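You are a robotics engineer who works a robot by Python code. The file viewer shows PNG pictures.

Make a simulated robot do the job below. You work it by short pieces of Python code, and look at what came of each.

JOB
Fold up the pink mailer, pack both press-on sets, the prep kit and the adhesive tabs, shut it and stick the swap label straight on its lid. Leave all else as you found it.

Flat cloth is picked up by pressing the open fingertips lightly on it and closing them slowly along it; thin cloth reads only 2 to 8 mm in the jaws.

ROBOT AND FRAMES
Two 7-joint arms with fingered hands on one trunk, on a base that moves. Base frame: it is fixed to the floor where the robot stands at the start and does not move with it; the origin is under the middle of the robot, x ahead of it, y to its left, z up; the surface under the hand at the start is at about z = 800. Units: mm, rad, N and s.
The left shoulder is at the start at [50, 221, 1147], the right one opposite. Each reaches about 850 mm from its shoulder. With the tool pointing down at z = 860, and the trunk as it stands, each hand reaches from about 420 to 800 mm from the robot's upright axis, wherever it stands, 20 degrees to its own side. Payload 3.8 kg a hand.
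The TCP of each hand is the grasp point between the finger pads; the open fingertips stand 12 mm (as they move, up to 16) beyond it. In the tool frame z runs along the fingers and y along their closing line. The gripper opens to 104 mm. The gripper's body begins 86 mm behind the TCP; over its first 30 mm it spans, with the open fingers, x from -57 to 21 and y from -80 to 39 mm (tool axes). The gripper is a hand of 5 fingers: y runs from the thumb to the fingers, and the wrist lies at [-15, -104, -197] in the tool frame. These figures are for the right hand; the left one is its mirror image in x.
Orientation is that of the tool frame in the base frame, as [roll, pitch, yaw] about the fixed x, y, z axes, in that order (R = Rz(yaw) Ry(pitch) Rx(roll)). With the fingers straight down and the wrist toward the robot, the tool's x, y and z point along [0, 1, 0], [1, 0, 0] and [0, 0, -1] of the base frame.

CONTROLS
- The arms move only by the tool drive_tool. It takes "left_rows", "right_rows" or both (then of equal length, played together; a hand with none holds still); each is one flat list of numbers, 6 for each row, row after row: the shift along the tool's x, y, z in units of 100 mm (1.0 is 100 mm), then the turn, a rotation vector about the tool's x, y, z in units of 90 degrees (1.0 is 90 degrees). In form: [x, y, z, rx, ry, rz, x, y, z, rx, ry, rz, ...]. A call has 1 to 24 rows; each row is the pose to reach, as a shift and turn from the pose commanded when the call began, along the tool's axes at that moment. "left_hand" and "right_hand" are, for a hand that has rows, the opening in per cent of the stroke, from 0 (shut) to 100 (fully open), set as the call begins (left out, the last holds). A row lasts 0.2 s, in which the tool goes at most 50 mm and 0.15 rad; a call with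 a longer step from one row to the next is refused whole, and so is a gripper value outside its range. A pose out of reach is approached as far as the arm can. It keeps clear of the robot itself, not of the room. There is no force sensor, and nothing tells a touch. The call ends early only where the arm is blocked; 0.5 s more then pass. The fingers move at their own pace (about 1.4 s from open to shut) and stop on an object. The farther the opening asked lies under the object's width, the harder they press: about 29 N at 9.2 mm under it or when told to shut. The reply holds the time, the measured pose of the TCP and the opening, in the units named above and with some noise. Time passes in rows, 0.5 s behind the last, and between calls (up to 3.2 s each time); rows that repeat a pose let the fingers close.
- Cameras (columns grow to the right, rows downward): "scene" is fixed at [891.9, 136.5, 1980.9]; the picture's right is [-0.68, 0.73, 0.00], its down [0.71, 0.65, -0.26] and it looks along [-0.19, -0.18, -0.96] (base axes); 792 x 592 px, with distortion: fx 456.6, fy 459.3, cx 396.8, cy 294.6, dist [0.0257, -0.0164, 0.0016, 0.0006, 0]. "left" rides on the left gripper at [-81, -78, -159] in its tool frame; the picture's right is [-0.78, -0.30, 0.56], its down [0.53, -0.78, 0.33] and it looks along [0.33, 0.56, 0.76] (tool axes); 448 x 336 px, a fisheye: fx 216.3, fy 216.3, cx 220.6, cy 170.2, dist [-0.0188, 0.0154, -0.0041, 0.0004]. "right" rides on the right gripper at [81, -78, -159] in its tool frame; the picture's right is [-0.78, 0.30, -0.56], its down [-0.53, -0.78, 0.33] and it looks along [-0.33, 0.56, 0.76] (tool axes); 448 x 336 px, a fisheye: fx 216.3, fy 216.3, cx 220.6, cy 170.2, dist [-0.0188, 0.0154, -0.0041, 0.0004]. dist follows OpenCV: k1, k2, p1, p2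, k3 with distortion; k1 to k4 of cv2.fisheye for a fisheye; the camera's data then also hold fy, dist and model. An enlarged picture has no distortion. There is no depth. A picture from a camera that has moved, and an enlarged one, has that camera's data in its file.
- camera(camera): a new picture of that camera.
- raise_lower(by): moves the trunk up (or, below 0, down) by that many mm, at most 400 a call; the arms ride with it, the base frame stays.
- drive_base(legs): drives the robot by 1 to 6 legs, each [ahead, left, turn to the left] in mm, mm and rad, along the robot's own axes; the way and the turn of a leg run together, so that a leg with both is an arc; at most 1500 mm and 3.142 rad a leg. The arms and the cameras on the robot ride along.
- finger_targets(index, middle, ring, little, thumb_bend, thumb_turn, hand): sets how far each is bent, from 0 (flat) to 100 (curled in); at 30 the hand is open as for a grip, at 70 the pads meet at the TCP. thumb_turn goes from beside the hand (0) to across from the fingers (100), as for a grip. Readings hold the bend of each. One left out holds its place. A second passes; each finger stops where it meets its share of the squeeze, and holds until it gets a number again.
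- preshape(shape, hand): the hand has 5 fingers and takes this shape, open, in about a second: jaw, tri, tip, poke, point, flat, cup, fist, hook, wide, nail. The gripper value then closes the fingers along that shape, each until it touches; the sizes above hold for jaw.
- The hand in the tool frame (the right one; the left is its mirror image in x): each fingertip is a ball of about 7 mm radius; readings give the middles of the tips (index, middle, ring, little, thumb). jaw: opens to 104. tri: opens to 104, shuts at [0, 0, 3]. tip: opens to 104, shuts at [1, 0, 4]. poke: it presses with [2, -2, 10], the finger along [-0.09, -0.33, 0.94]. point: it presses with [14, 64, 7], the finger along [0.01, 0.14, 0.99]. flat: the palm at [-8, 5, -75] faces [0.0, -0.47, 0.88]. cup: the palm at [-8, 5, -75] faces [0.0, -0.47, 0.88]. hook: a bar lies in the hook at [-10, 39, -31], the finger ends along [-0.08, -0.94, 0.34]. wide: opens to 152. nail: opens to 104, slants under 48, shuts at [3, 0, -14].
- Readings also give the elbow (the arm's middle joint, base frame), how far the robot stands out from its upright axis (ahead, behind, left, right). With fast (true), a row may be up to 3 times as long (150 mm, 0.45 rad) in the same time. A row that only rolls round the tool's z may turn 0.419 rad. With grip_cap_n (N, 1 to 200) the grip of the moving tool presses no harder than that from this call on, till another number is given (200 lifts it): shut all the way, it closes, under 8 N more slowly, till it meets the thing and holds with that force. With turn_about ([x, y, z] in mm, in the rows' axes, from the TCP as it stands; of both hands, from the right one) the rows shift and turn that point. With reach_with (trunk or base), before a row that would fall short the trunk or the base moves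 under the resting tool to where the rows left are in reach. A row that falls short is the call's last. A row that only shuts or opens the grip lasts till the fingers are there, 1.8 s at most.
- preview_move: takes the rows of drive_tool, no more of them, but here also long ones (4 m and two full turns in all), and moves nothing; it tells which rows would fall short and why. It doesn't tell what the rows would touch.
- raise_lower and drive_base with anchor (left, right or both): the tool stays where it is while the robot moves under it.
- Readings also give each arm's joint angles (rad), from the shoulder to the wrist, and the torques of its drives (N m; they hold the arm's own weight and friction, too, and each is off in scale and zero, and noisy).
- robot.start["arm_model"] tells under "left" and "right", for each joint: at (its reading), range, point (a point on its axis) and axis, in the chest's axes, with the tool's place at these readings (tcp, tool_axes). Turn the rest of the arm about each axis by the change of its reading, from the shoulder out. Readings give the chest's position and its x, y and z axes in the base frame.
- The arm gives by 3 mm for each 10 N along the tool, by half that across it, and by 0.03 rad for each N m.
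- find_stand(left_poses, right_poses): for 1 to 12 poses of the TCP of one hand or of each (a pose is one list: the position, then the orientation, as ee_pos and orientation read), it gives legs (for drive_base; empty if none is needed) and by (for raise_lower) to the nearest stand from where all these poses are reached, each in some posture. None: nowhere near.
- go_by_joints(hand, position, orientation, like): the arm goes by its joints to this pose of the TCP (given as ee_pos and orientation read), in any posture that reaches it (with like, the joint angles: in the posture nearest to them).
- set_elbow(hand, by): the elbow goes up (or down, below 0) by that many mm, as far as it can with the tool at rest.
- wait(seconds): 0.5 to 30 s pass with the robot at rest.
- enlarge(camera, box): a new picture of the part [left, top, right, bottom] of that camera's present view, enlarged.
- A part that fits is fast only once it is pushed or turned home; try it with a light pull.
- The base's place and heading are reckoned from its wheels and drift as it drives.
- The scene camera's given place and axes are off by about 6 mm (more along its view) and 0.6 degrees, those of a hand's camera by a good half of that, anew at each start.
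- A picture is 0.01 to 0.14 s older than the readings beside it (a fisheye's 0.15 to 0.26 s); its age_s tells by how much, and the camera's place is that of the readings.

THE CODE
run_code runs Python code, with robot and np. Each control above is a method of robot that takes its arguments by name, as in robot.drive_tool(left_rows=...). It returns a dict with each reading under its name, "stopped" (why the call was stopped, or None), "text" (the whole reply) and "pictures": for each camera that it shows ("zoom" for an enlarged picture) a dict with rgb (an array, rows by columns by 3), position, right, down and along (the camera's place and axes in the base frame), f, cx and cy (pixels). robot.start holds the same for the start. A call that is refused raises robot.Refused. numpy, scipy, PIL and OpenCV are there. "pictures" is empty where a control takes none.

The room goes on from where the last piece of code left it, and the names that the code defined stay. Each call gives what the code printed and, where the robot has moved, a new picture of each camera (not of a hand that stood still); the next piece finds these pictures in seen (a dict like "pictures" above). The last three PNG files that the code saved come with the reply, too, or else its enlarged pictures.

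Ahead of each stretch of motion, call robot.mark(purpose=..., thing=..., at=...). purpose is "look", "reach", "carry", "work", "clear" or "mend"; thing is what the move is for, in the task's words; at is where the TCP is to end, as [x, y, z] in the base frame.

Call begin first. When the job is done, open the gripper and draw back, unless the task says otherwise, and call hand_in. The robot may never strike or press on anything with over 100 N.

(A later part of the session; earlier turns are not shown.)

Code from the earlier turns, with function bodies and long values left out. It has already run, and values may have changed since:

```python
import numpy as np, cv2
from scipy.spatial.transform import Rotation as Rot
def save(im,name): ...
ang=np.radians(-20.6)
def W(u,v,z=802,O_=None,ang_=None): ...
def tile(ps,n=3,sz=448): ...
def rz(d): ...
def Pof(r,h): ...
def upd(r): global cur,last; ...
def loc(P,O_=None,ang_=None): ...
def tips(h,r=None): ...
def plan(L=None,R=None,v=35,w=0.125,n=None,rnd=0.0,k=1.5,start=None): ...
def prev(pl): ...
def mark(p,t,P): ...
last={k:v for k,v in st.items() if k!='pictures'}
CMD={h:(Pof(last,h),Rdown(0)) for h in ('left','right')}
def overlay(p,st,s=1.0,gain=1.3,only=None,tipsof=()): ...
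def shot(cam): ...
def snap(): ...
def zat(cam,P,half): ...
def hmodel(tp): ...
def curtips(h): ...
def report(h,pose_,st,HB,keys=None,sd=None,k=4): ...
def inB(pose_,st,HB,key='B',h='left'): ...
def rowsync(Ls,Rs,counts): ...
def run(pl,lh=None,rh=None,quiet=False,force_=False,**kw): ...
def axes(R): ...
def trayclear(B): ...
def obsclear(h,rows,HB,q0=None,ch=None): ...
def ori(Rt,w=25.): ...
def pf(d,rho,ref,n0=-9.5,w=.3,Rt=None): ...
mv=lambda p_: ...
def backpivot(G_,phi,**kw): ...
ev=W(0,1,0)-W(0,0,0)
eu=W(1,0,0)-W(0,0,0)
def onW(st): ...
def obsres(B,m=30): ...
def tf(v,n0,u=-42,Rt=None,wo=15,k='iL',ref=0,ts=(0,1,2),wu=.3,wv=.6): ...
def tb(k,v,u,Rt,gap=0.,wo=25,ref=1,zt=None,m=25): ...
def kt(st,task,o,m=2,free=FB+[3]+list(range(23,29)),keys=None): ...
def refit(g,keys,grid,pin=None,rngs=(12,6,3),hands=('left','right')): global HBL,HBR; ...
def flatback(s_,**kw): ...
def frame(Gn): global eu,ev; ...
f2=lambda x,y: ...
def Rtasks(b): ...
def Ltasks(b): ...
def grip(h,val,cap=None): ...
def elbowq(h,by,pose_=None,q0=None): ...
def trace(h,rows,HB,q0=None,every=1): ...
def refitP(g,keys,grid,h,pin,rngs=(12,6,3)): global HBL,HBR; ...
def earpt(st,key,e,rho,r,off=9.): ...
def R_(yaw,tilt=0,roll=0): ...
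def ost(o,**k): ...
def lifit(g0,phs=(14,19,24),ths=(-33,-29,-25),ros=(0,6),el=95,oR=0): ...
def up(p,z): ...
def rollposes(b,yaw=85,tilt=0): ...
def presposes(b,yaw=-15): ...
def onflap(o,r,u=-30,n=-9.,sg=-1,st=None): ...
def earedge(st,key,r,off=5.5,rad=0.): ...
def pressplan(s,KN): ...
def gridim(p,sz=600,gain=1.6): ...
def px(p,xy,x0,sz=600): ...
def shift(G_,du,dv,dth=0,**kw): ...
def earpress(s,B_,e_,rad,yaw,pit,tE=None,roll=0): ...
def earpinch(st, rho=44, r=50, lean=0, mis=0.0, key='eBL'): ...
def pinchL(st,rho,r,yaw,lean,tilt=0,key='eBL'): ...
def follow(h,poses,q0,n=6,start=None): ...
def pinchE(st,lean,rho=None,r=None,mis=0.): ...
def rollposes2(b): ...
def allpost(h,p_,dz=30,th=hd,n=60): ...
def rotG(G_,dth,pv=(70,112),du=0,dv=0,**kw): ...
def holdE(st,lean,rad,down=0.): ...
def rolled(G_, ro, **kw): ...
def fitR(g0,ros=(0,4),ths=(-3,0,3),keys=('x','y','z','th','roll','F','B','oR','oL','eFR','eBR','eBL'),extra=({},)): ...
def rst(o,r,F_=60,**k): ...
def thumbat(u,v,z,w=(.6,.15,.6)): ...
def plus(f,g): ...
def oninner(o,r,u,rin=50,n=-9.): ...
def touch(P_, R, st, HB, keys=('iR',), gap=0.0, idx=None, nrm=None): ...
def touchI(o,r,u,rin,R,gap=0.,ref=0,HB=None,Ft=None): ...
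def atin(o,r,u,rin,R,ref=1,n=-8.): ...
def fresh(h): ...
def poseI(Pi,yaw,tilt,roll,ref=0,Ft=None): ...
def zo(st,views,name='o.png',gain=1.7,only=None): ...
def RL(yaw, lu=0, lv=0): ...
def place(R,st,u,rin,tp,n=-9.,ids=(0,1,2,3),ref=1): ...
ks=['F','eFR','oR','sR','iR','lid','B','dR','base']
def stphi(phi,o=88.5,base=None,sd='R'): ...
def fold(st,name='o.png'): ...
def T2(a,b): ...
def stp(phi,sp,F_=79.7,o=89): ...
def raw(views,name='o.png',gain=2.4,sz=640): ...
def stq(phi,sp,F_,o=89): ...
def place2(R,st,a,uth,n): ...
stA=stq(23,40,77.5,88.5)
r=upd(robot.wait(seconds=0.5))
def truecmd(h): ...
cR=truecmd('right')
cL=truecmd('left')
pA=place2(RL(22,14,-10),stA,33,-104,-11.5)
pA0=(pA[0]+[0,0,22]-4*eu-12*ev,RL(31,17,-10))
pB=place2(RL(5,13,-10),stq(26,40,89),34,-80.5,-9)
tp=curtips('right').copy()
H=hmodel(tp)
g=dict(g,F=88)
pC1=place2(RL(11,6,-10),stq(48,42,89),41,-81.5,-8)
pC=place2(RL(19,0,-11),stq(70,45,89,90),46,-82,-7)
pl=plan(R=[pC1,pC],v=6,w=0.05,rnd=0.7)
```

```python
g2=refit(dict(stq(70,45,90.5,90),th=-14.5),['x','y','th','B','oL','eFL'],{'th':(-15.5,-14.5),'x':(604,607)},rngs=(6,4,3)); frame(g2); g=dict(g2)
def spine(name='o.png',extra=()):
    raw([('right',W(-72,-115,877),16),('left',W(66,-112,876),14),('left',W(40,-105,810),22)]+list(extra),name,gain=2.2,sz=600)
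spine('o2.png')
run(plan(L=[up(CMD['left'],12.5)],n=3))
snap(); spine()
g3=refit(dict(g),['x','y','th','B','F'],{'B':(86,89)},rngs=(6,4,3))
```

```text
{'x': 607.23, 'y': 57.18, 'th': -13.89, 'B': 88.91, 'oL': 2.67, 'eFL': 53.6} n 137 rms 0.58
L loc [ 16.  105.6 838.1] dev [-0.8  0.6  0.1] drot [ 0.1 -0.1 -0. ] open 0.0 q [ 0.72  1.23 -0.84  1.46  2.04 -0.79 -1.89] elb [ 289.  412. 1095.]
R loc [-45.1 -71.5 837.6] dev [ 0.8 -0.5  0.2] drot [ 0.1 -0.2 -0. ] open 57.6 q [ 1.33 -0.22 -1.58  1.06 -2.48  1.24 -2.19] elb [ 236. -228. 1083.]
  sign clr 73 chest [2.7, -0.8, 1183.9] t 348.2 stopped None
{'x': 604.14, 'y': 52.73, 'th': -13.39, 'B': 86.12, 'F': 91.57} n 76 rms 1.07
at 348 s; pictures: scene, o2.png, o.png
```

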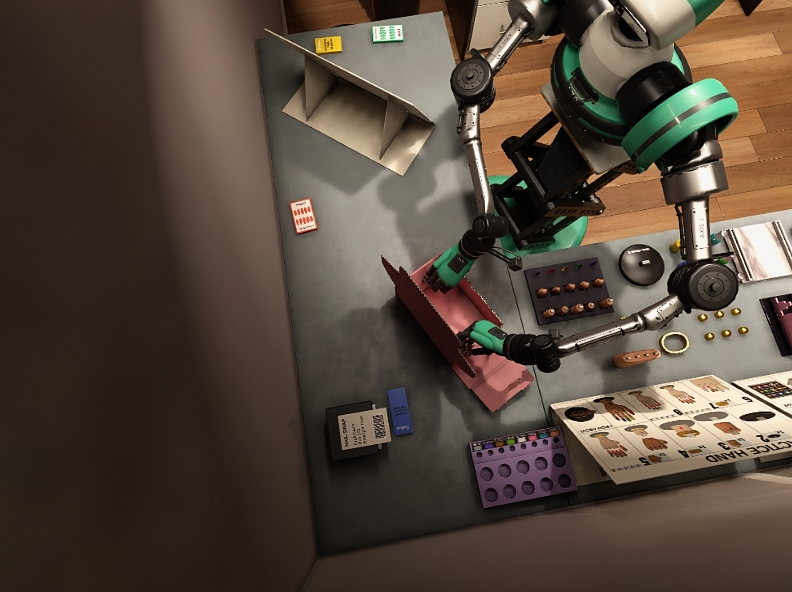

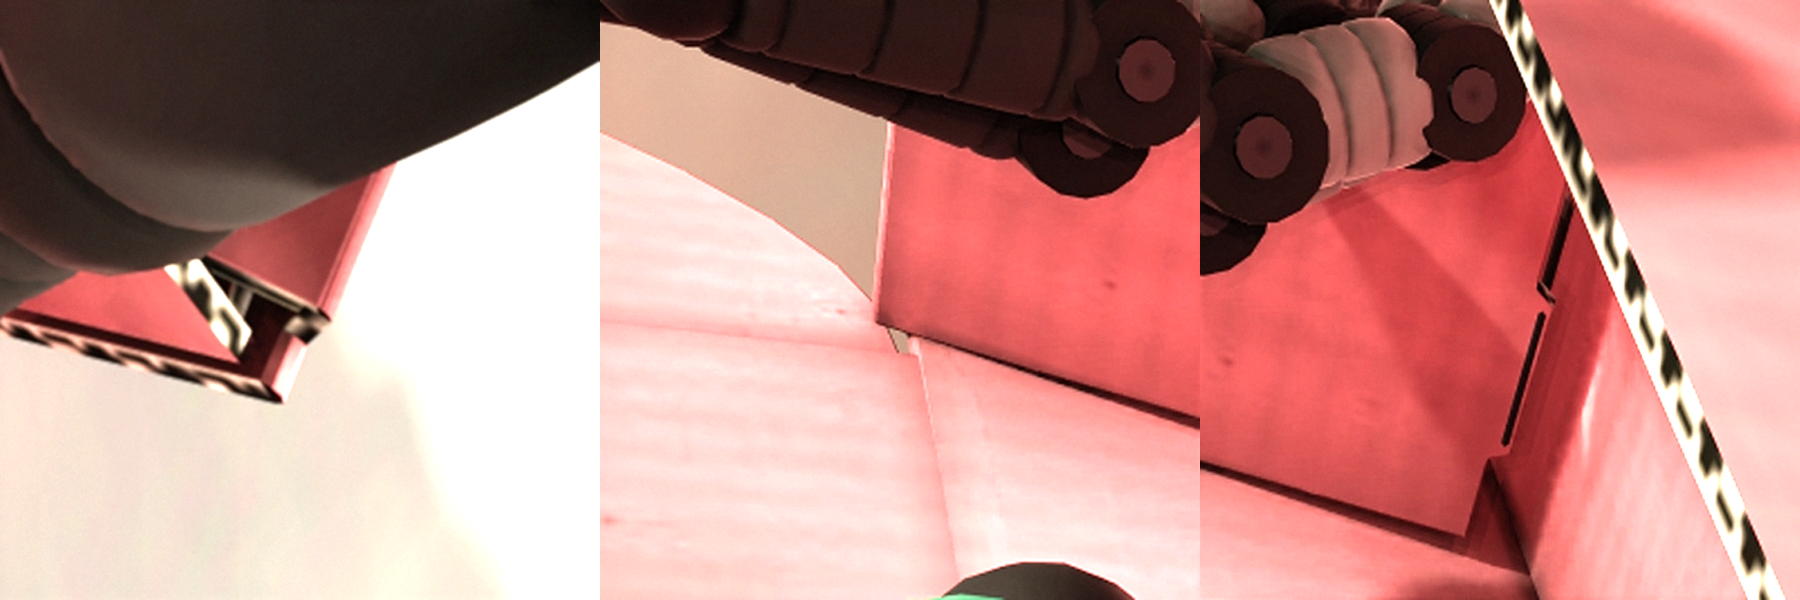

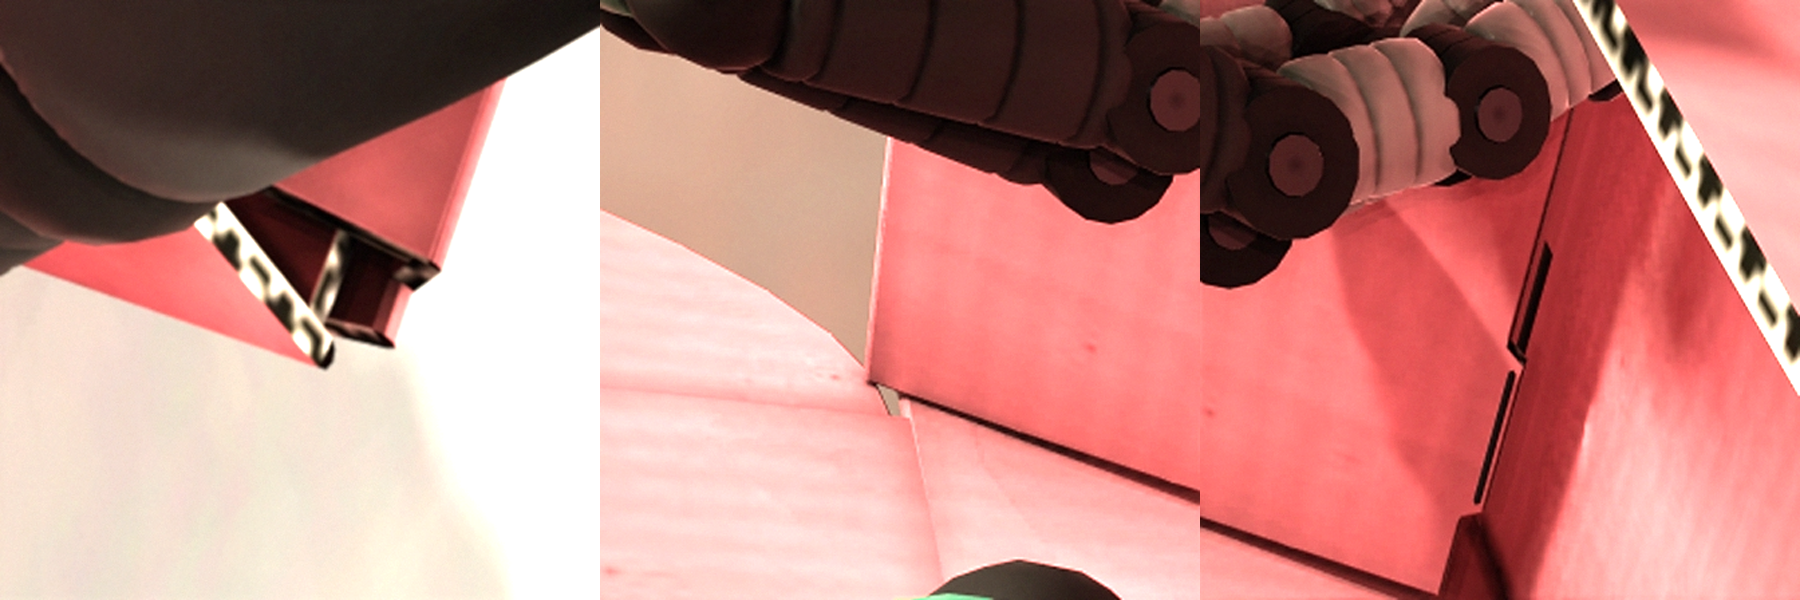

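```python
g3=refit(dict(stq(66,43,85,90),x=605,y=53,th=-13.4,B=86.5),['x','y','th','B','F','oL','eFL'],{'B':(85,88),'y':(52,55),'x':(604,608)},rngs=(6,4,3))
g=dict(g3); frame(g); print(loc(tips('right')).round(),loc(tips('left')).round())
fold(g)
tp=curtips('right').copy(); tp[4]=[-6,-70,-4]
def fy(b): return np.interp(b,[30,41,47,55,60,70,74],[59,46,37.5,27,21,7,1])
for yw in (40,48,56):
  for lu in (22,30):
    for lv in (-8,-16,-24):
        R=RL(yw,lu,lv); out=[]
        for yl in (15,30):
            tl=np.array([-43,yl,-13.]); P=W(32,-114.5,888)-R@tl
            T=loc(P+np.array([[6,0,4],[-11,0,4],[-27,0,0]])@R.T); yv=(rz(-np.degrees(ang))@R[:,1])
            yy=(-104.5-T[:,1])/yv[1]; out.append('yl%d y'%yl+str(yy.round())+' z'+str((T[:,2]+yy*yv[2]).round()))
        o=follow('right',[(P,R)],last['right_joint angles'],n=8)
        print(yw,lu,lv,out,[float(x) for x in o[0][:3]])
```

```text
{'x': 608.25, 'y': 50.5, 'th': -11.7, 'B': 87.96, 'F': 85.2, 'oL': 4.81, 'eFL': 53.6} n 71 rms 0.96
[[-30. -52. 831.]
 [-27. -70. 835.]
 [-21. -82. 843.]
 [  5. -91. 856.]
 [-93. -89. 840.]] [[ 14. 109. 831.]
 [ 32. 109. 842.]
 [ 41. 109. 853.]
 [ 45.  72. 871.]
 [ 21. 121. 837.]]
40 22 -8 ['yl15 y[-19.  -1.  15.] z[849. 858. 871.]', 'yl30 y[-4. 14. 30.] z[849. 858. 871.]'] [0.0, 0.2, 25.0]
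40 22 -16 ['yl15 y[-12.   5.  19.] z[849. 858. 870.]', 'yl30 y[ 3. 20. 34.] z[849. 858. 870.]'] [0.0, 0.25, 37.0]
40 22 -24 ['yl15 y[-4. 11. 22.] z[848. 857. 868.]', 'yl30 y[11. 26. 37.] z[848. 857. 868.]'] [0.0, 0.29, 52.0]
40 30 -8 ['yl15 y[-18.  -1.  15.] z[843. 855. 870.]', 'yl30 y[-3. 14. 30.] z[843. 855. 870.]'] [0.0, 0.0, 29.0]
40 30 -16 ['yl15 y[-9.  6. 19.] z[844. 855. 870.]', 'yl30 y[ 6. 21. 34.] z[844. 855. 870.]'] [0.0, 0.04, 34.0]
40 30 -24 ['yl15 y[-1. 12. 22.] z[843. 855. 869.]', 'yl30 y[14. 27. 37.] z[843. 855. 869.]'] [0.0, 0.1, 45.0]
48 22 -8 ['yl15 y[-9.  5. 17.] z[851. 859. 870.]', 'yl30 y[ 6. 20. 32.] z[851. 859. 870.]'] [0.0, 0.34, 17.0]
48 22 -16 ['yl15 y[-2. 10. 20.] z[850. 858. 869.]', 'yl30 y[13. 25. 35.] z[850. 858. 869.]'] [0.0, 0.27, 27.0]
48 22 -24 ['yl15 y[ 5. 16. 24.] z[849. 857. 868.]', 'yl30 y[20. 31. 39.] z[849. 857. 868.]'] [0.0, 0.2, 41.0]
48 30 -8 ['yl15 y[-8.  5. 17.] z[846. 856. 870.]', 'yl30 y[ 7. 20. 32.] z[846. 856. 870.]'] [0.0, 0.08, 17.0]
48 30 -16 ['yl15 y[-0. 11. 21.] z[846. 856. 869.]', 'yl30 y[15. 26. 36.] z[846. 856. 869.]'] [0.0, 0.16, 25.0]
48 30 -24 ['yl15 y[ 7. 17. 24.] z[845. 855. 868.]', 'yl30 y[22. 32. 39.] z[845. 855. 868.]'] [0.0, 0.22, 36.0]
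56 22 -8 ['yl15 y[-0. 10. 19.] z[852. 860. 870.]', 'yl30 y[15. 25. 34.] z[852. 860. 870.]'] [0.0, 0.1, 11.0]
56 22 -16 ['yl15 y[ 6. 15. 22.] z[851. 858. 869.]', 'yl30 y[21. 30. 37.] z[851. 858. 869.]'] [0.0, 0.04, 20.0]
56 22 -24 ['yl15 y[12. 20. 25.] z[849. 857. 867.]', 'yl30 y[27. 35. 40.] z[849. 857. 867.]'] [0.0, 0.0, 34.0]
56 30 -8 ['yl15 y[ 1. 11. 19.] z[847. 857. 870.]', 'yl30 y[16. 26. 34.] z[847. 857. 870.]'] [0.0, 0.24, 12.0]
56 30 -16 ['yl15 y[ 7. 16. 22.] z[846. 856. 869.]', 'yl30 y[22. 31. 37.] z[846. 856. 869.]'] [0.0, 0.2, 19.0]
56 30 -24 ['yl15 y[14. 21. 25.] z[845. 855. 867.]', 'yl30 y[29. 36. 40.] z[845. 855. 867.]'] [0.0, 0.1, 29.0]
at 348 s; pictures: o.png
```

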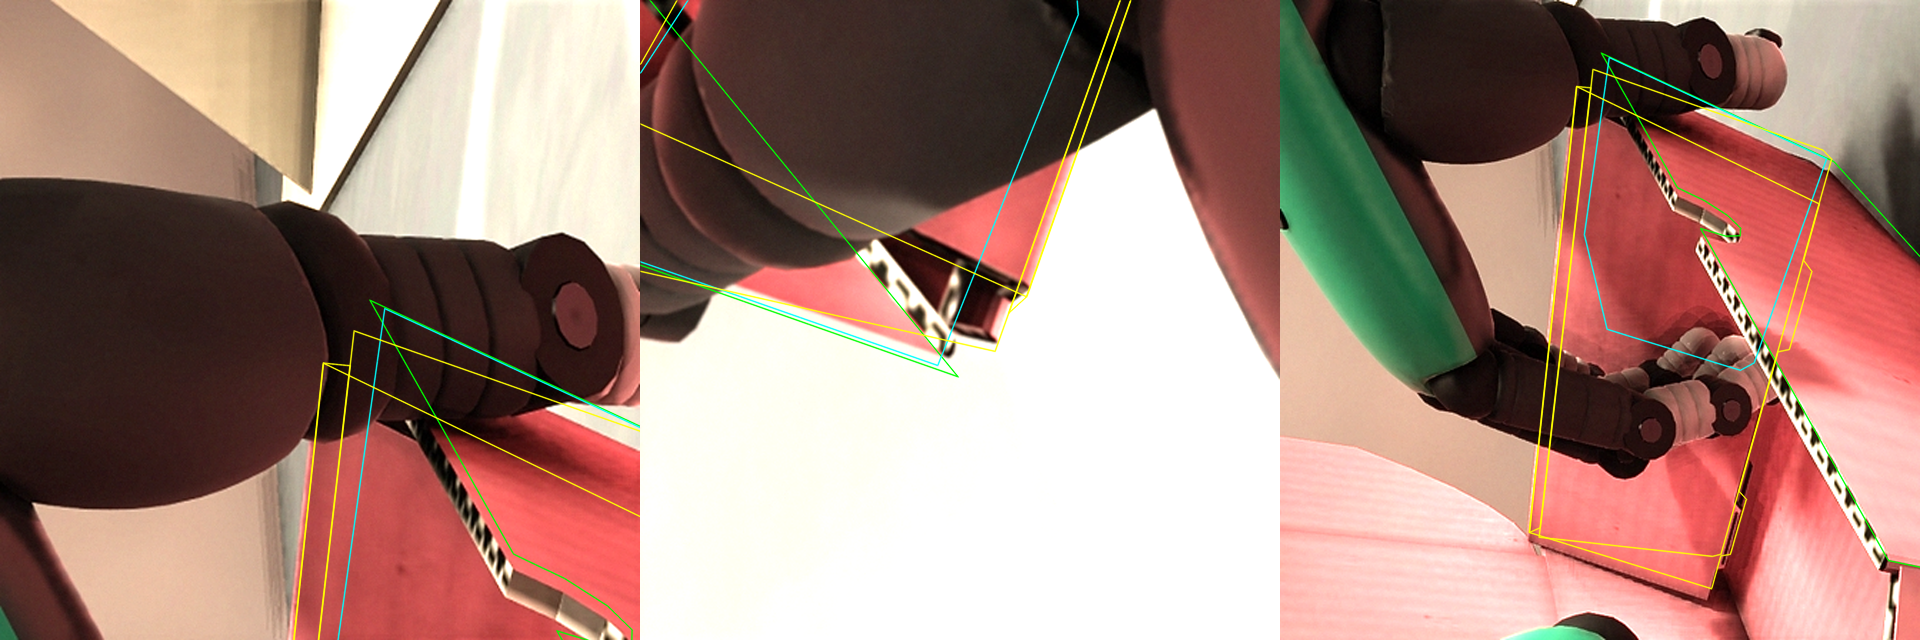

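```python
g3=refit(dict(stq(63,43,85,90),x=607,y=52,th=-12.5,B=87,eFL=58,oL=6),['x','y','th','B','lid','F','oL','eFL'],{'B':(85,87,89),'th':(-13,-11.7),'y':(50,53)},rngs=(6,4,3,2))
g=dict(g3); frame(g); print(loc(tips('right')).round())
ims=[]
for c,P_,hf in [('scene',W(10,-112,870),26),('right',W(-72,-115,877),16),('scene',W(-74,100,840),40),('left',W(66,-112,876),14),('right',W(-60,60,850),90),('scene',W(74,-120,860),40)]:
    p=zat(c,P_,hf); ims.append(overlay(p,g,600/p['rgb'].shape[1],gain=1.8,tipsof=('right',)))
save(tile(ims,3,600),'o.png')
```

```text
{'x': 609.91, 'y': 50.59, 'th': -10.89, 'B': 90.86, 'lid': -1.74, 'F': 84.6, 'oL': 8.13, 'eFL': 61.59} n 87 rms 0.61
[[-32. -52. 831.]
 [-29. -70. 835.]
 [-24. -82. 843.]
 [  2. -91. 856.]
 [-96. -88. 840.]]
at 348 s; pictures: o.png
```

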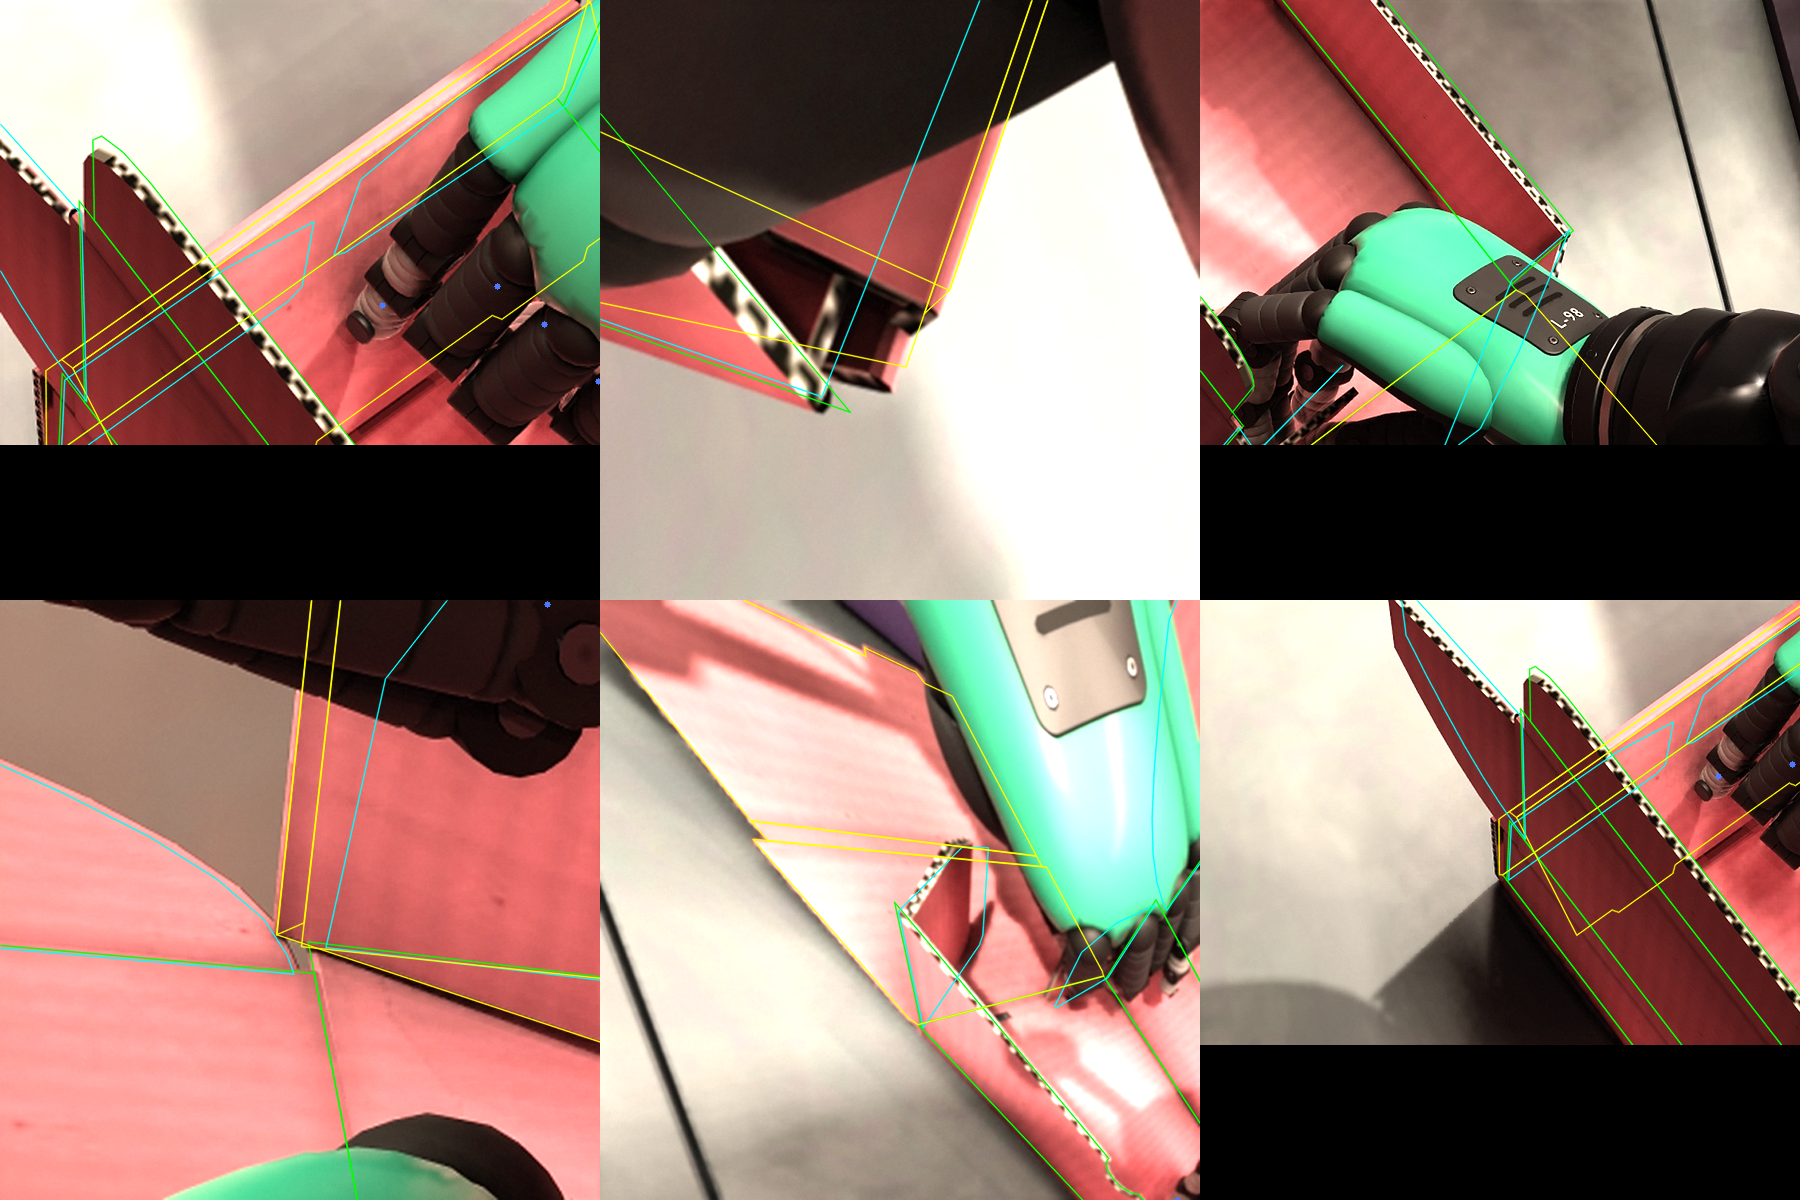

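```python
snap()
ps=[shot('scene'),shot('left'),shot('right')]
import cv2
def br(p,gain=1.6): return np.clip(p['rgb']*gain,0,255).astype('uint8')
save(br(ps[0],1.2),'a.png')
save(tile([cv2.resize(br(p,2.0),None,fx=2,fy=2,interpolation=cv2.INTER_CUBIC) for p in ps[1:]],2,896),'b.png')
raw([('scene',W(0,-40,840),70)],'c.png',gain=1.3,sz=1000)
print(g)
print(last['text'] if 'text' in last else last.keys())
```

```text
{'x': 609.9101584056037, 'y': 50.58832234554614, 'z': 803.0, 'th': -10.885688269948389, 'F': 84.59924433246942, 'eFL': 61.58899965787611, 'eFR': 89.5, 'B': 90.86387718756124, 'eBL': 98, 'oL': 8.134501593246686, 'rL': 3, 'eBR': 89.5, 'lid': -1.742151586277491, 'oR': 90, 'rR': 118, 'dL': 0.6678078301980896, 'sR': 43, 'iR': 110}
clock: 348.2
left_ee_pos: [648.1, 155.9, 838.1]
left_orientation: [-3.139, -0.572, -0.256]
left_opening: 0.0
left_shape: wide
left_bend: [71.0, 71.0, 71.0, 48.0, 66.0, 100.0]
left_fingertips: [[-7.1, 2.8, 3.8], [13.8, 1.5, 4.7], [27.8, 0.9, -0.1], [42.9, 37.9, -12.2], [2.3, -10.0, 2.3]]
left_joint angles: [0.716, 1.227, -0.838, 1.459, 2.035, -0.785, -1.887]
left_joint torques: [7.05, 7.37, 8.68, 1.26, 0.48, 0.48, -0.09]
left_elbow: [289.0, 411.6, 1095.3]
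right_ee_pos: [546.3, -1.4, 837.6]
right_orientation: [-3.082, 0.179, 1.628]
right_opening: 57.6
right_shape: fingers
right_bend: [59.0, 59.0, 59.0, 41.0, 33.0, 100.0]
right_fingertips: [[6.4, 22.8, 4.2], [-11.6, 21.2, 3.4], [-25.7, 22.9, -2.2], [-43.2, 45.8, -13.6], [-13.9, -48.1, 2.6]]
right_joint angles: [1.328, -0.216, -1.578, 1.061, -2.485, 1.241, -2.194]
right_joint torques: [13.75, -5.03, 5.42, 2.03, -0.62, -0.15, 0.08]
right_elbow: [236.4, -228.2, 1082.9]
left joints allow a turn about the tool's z of: [2.269, -1.92]
trunk travel left (down, up): [-255.0, 201.0]
robot x, y, heading: [2.7, 0.8, -0.368]
stands out: [592.0, 344.0, 551.0, 331.0]
chest position: [2.7, -0.8, 1183.9]
chest axes: [[0.9283, -0.356, -0.1072], [0.3581, 0.9337, -0.0001], [0.1001, -0.0383, 0.9942]]
at 348 s; pictures: a.png, b.png, c.png
```

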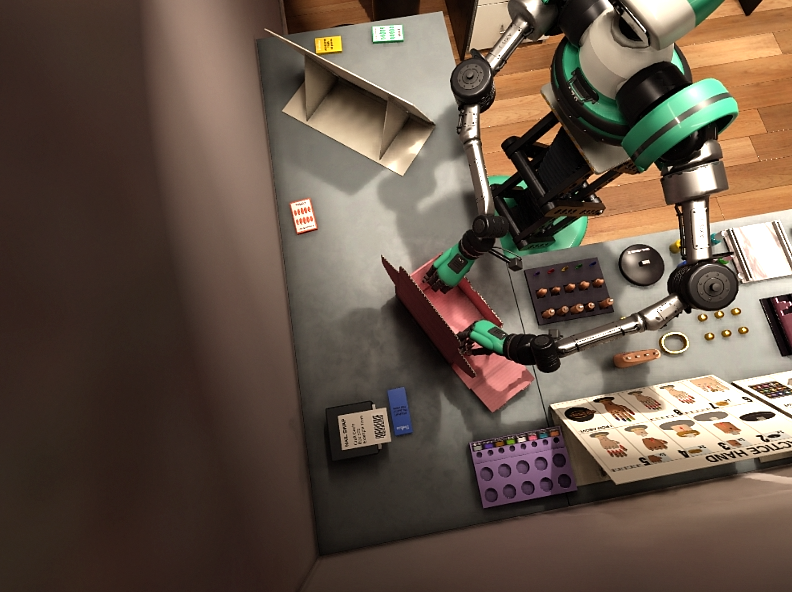

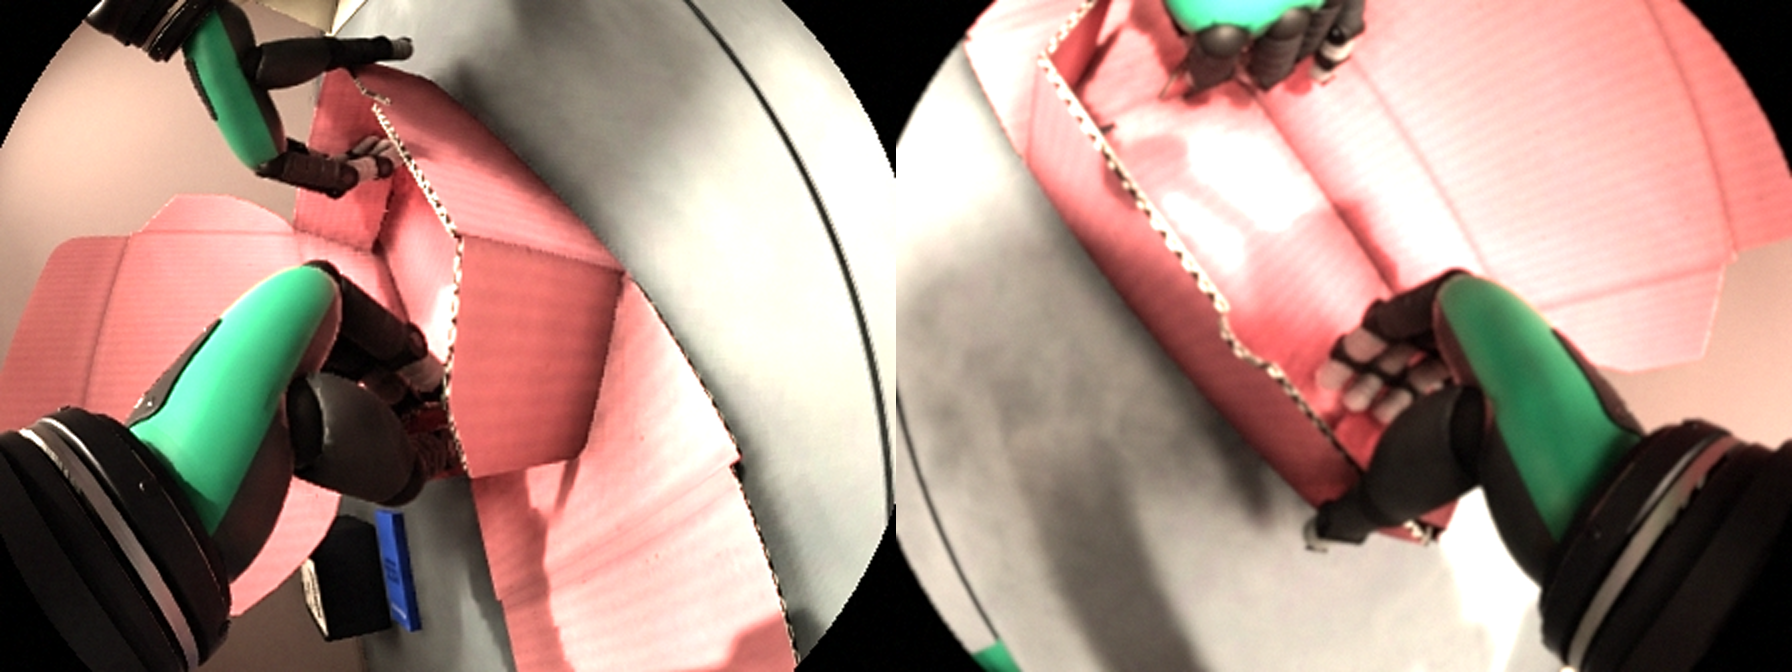

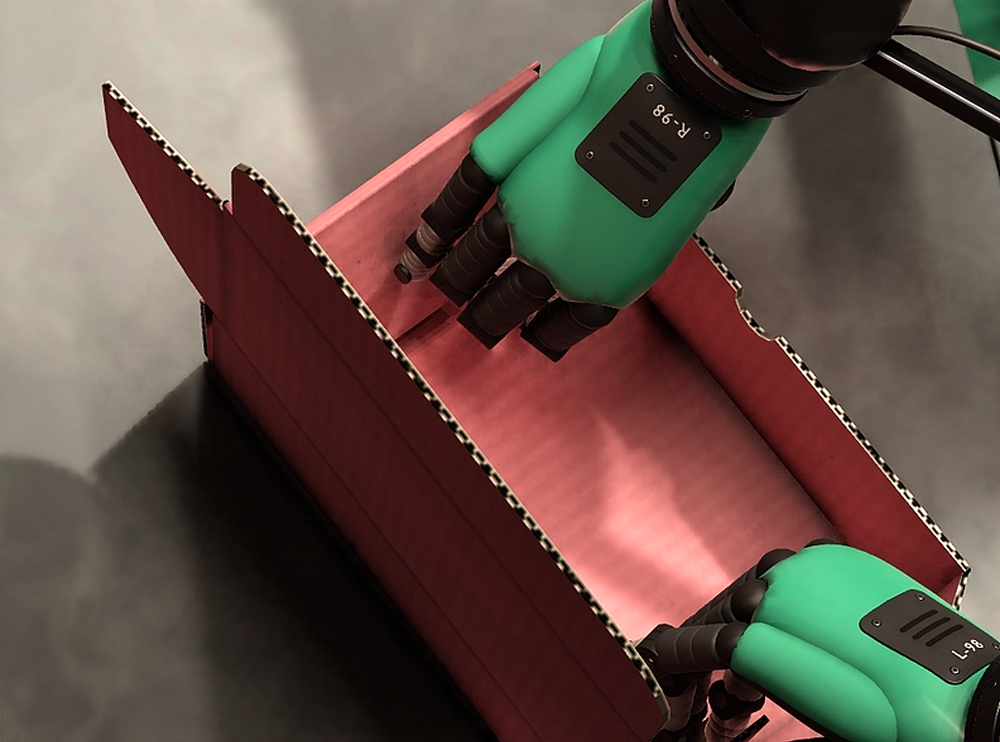

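```python
spine('a.png',extra=[('scene',W(-30,-112,870),24),('scene',W(30,-100,820),24),('left',W(-72,-115,877),14)])
```

```text
at 348 s; pictures: a.png
```

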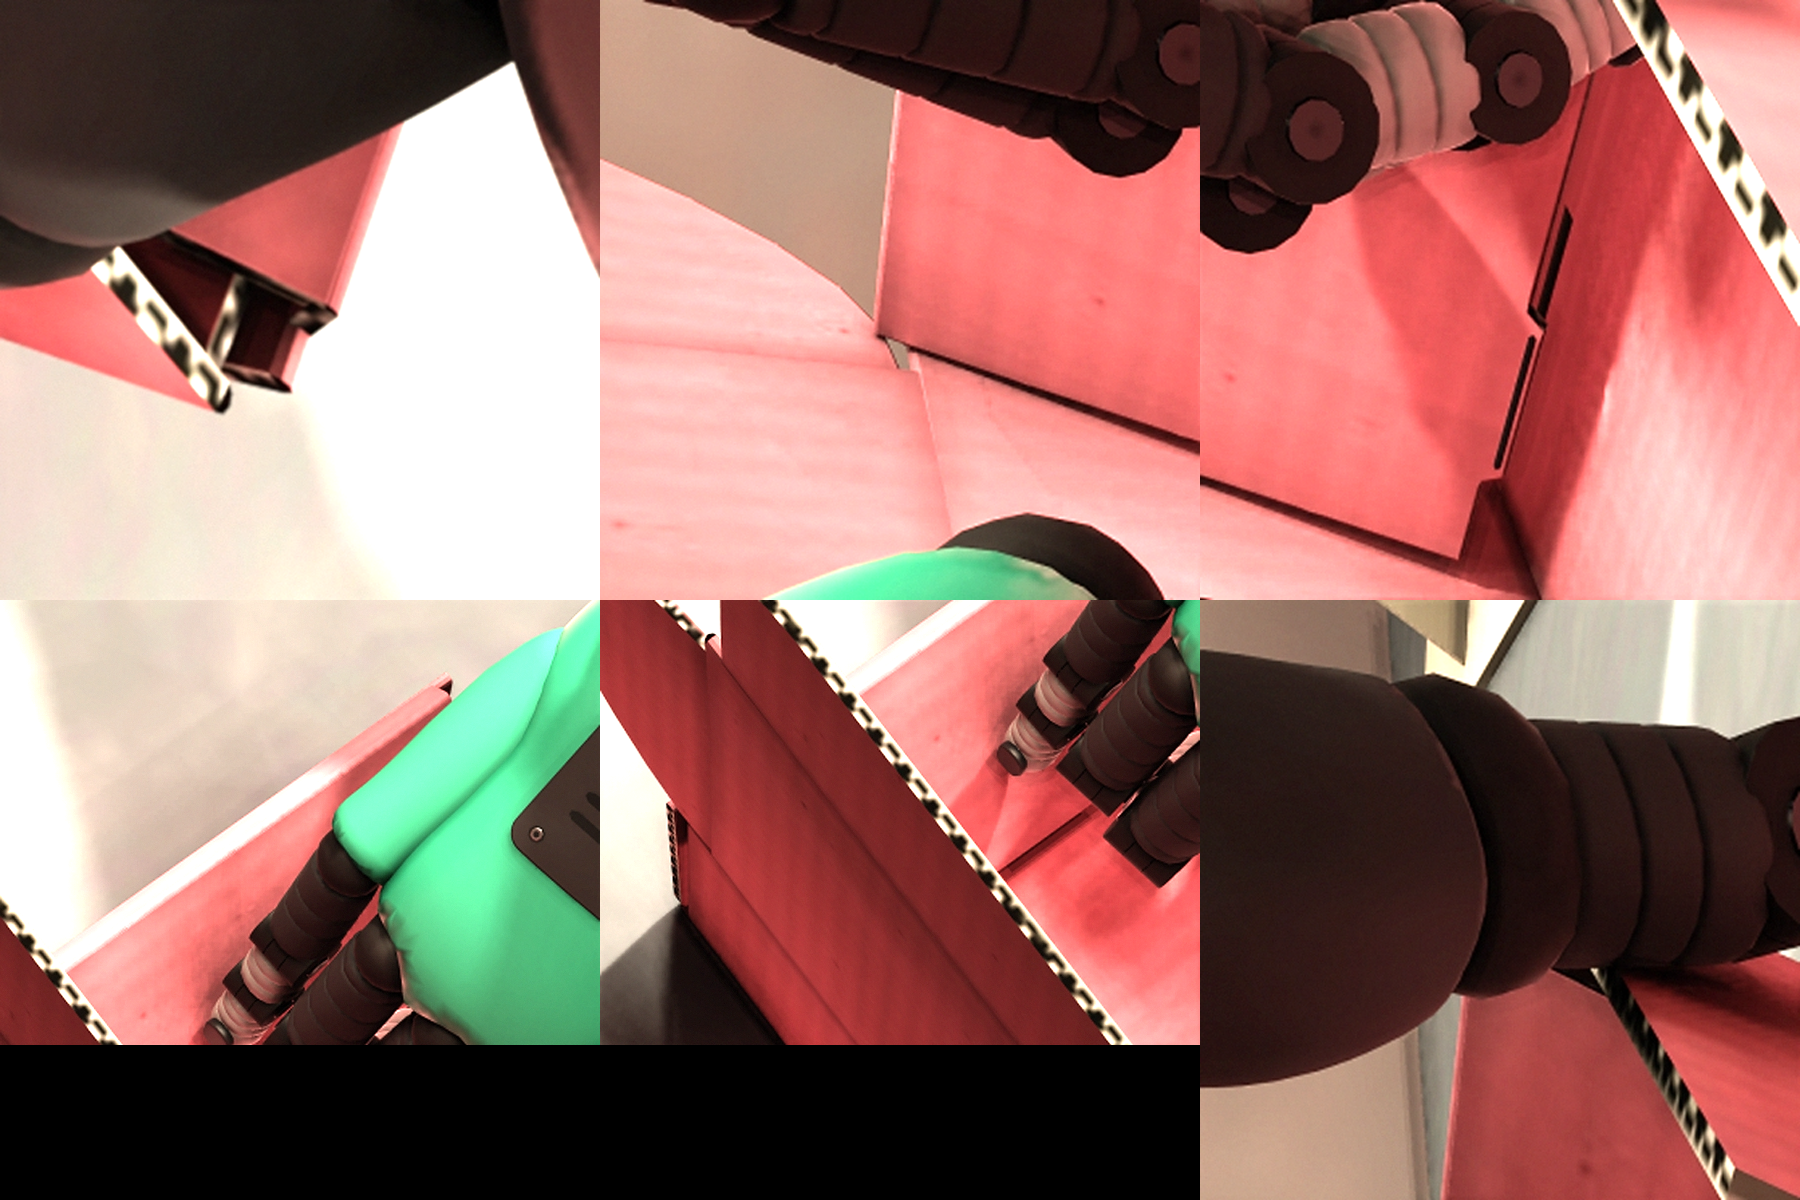

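```python
HBR=hmodel(curtips('right')); HBL=hmodel(curtips('left'))
print(loc(tips('right')).round(1)); print(loc(CMD['left'][0]).round(1),loc(Pof(last,'left')).round(1))
L0=CMD['left']; R0=CMD['right']
L1=up(L0,-9)
R1=(R0[0]+np.array([0,0,10.])+eu*2.5+ev*1.0,R0[1])
mark('work','pink mailer: lock the right side wall',R1[0])
pl=rowsync([L1,L1],[R0,R1],[2,3])
trace('right',pl['right'],HBR)
r=run(pl)
r=upd(robot.finger_targets(ring=100,little=100,index=66,middle=66,hand='right'))
print(r['right_bend'],r['right_fingertips'],r['stopped']); print(fresh('right').round(1))
raw([('left',W(-20,-85,865),45),('right',W(-30,-90,860),70),('scene',W(-20,-85,870),30)],'a.png',gain=2.2,sz=640)
```

```text
[[-32.1 -52.4 831. ]
 [-29.3 -69.8 835.1]
 [-24.2 -81.8 843. ]
 [  2.4 -91.  856. ]
 [-96.  -88.1 840.3]]
[ 18.4 109.9 838. ] [ 17.6 110.6 838.1]
['73(6)', '73(6)', '74(5)', '74(5)', '74(5)'] [ 1.34 -0.22 -1.57  1.07 -2.47  1.26 -2.2 ] [ 239. -229. 1088.]
L loc [ 17.3 110.5 835.1] dev [-1.1  0.5  6.1] drot [-0.1 -0.8  0.2] open 0.0 q [ 0.7   1.22 -0.83  1.46  2.04 -0.77 -1.9 ] elb [ 289.  409. 1094.]
R loc [-52.3 -61.9 847. ] dev [-1.3 -0.3 -0.4] drot [ 0.1 -0.2  0.1] open 54.4 q [ 1.34 -0.22 -1.57  1.06 -2.47  1.25 -2.21] elb [ 236. -230. 1090.]
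  sign clr 77 chest [-1.6, -0.1, 1183.0] t 349.8 stopped None
[66.0, 66.0, 82.0, 70.0, 33.0, 100.0] [[5.8, 11.8, 3.9], [-11.1, 13.2, 4.2], [-23.8, -16.8, -23.4], [-41.4, 6.8, -9.7], [-12.0, -41.9, 3.7]] None
[[  5.6  11.4   4.7]
 [-10.7  12.4   4.6]
 [-23.7 -17.9 -23.7]
 [-40.6   5.9  -9.8]
 [-12.3 -40.9   4.2]]
at 352 s; pictures: scene, right, a.png
```

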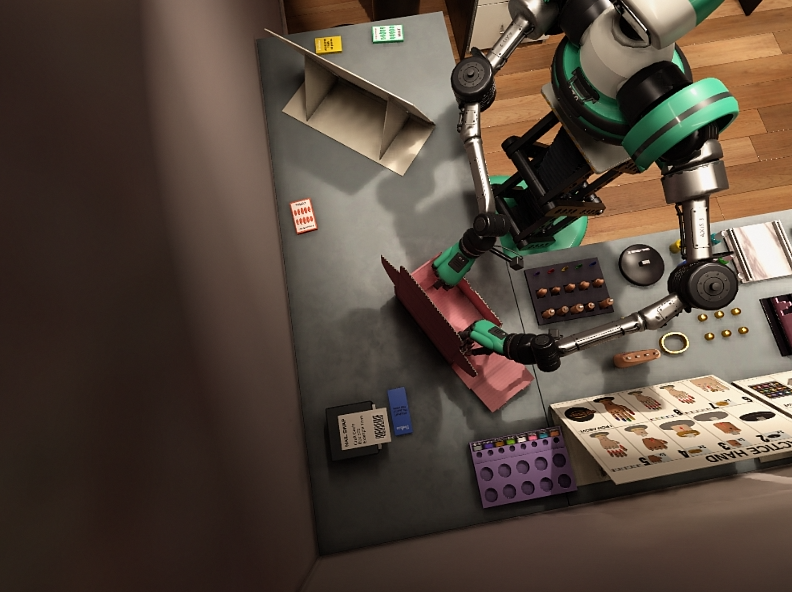

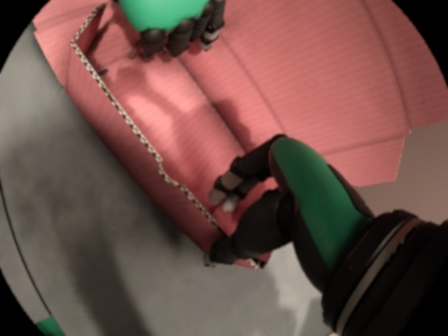

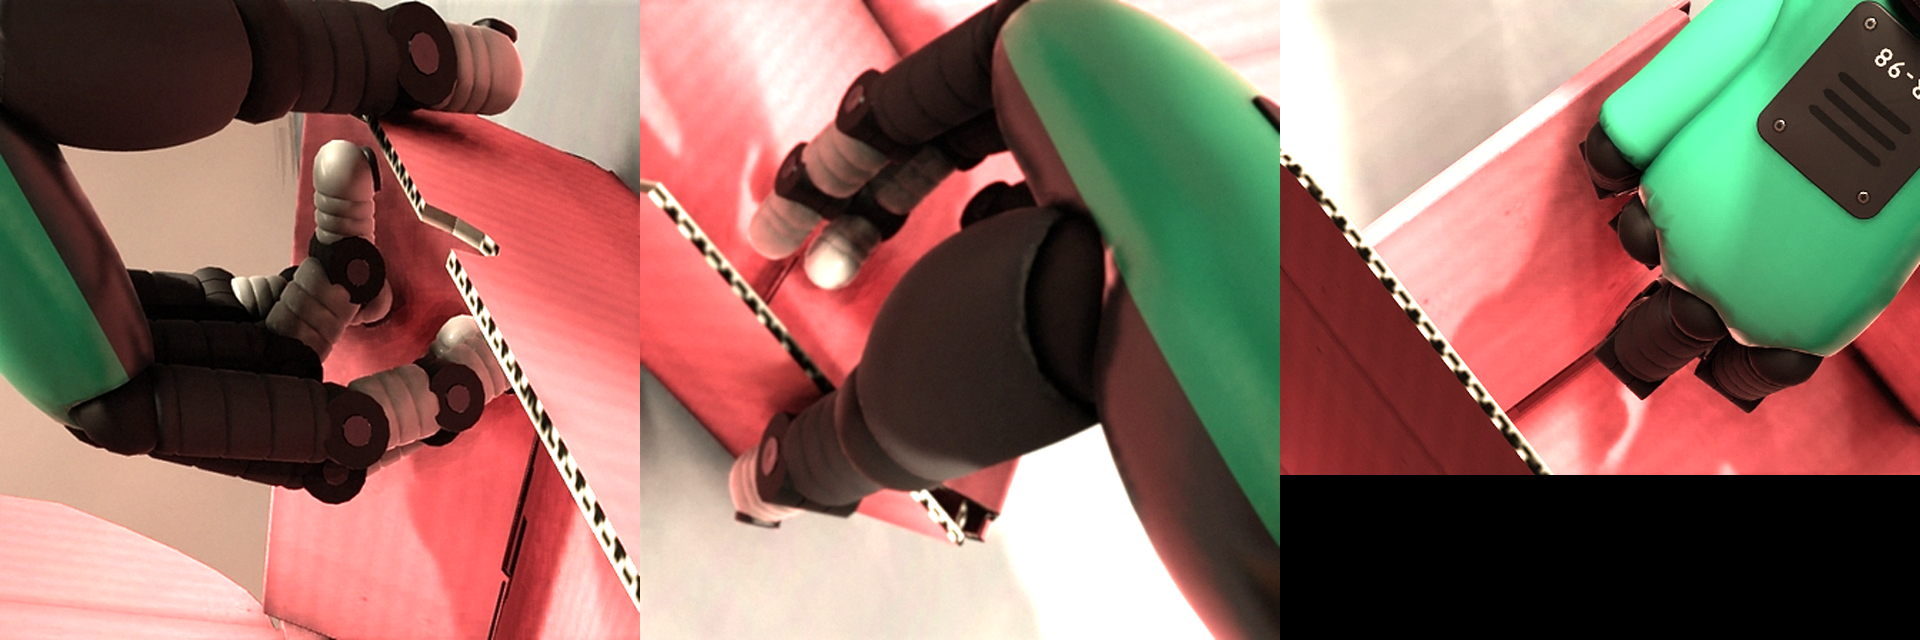

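```python
print(fresh('right').round(1))
print(loc(tips('right')).round(1))
st=stq(58,42,88,90)
ims=[]
for c,P_,hf in [('left',W(-20,-85,850),60),('right',W(-30,-60,850),100),('scene',W(-20,-70,860),45)]:
    p=zat(c,P_,hf); ims.append(overlay(p,st,640/p['rgb'].shape[1],gain=2.0,only=['oR','sR','iR','eFR','F','base'],tipsof=('right',)))
save(tile(ims,3,640),'a.png')
```

```text
[[  5.6  11.4   4.7]
 [-10.7  12.4   4.6]
 [-23.4 -23.  -44.8]
 [-35.9  -6.1 -15. ]
 [-12.5 -38.9   4.1]]
[[-40.8 -54.8 842.1]
 [-35.8 -70.1 845.1]
 [-66.5 -81.2 897.9]
 [-47.4 -94.8 870. ]
 [-85.2 -83.7 848.9]]
at 353 s; pictures: scene, a.png
```

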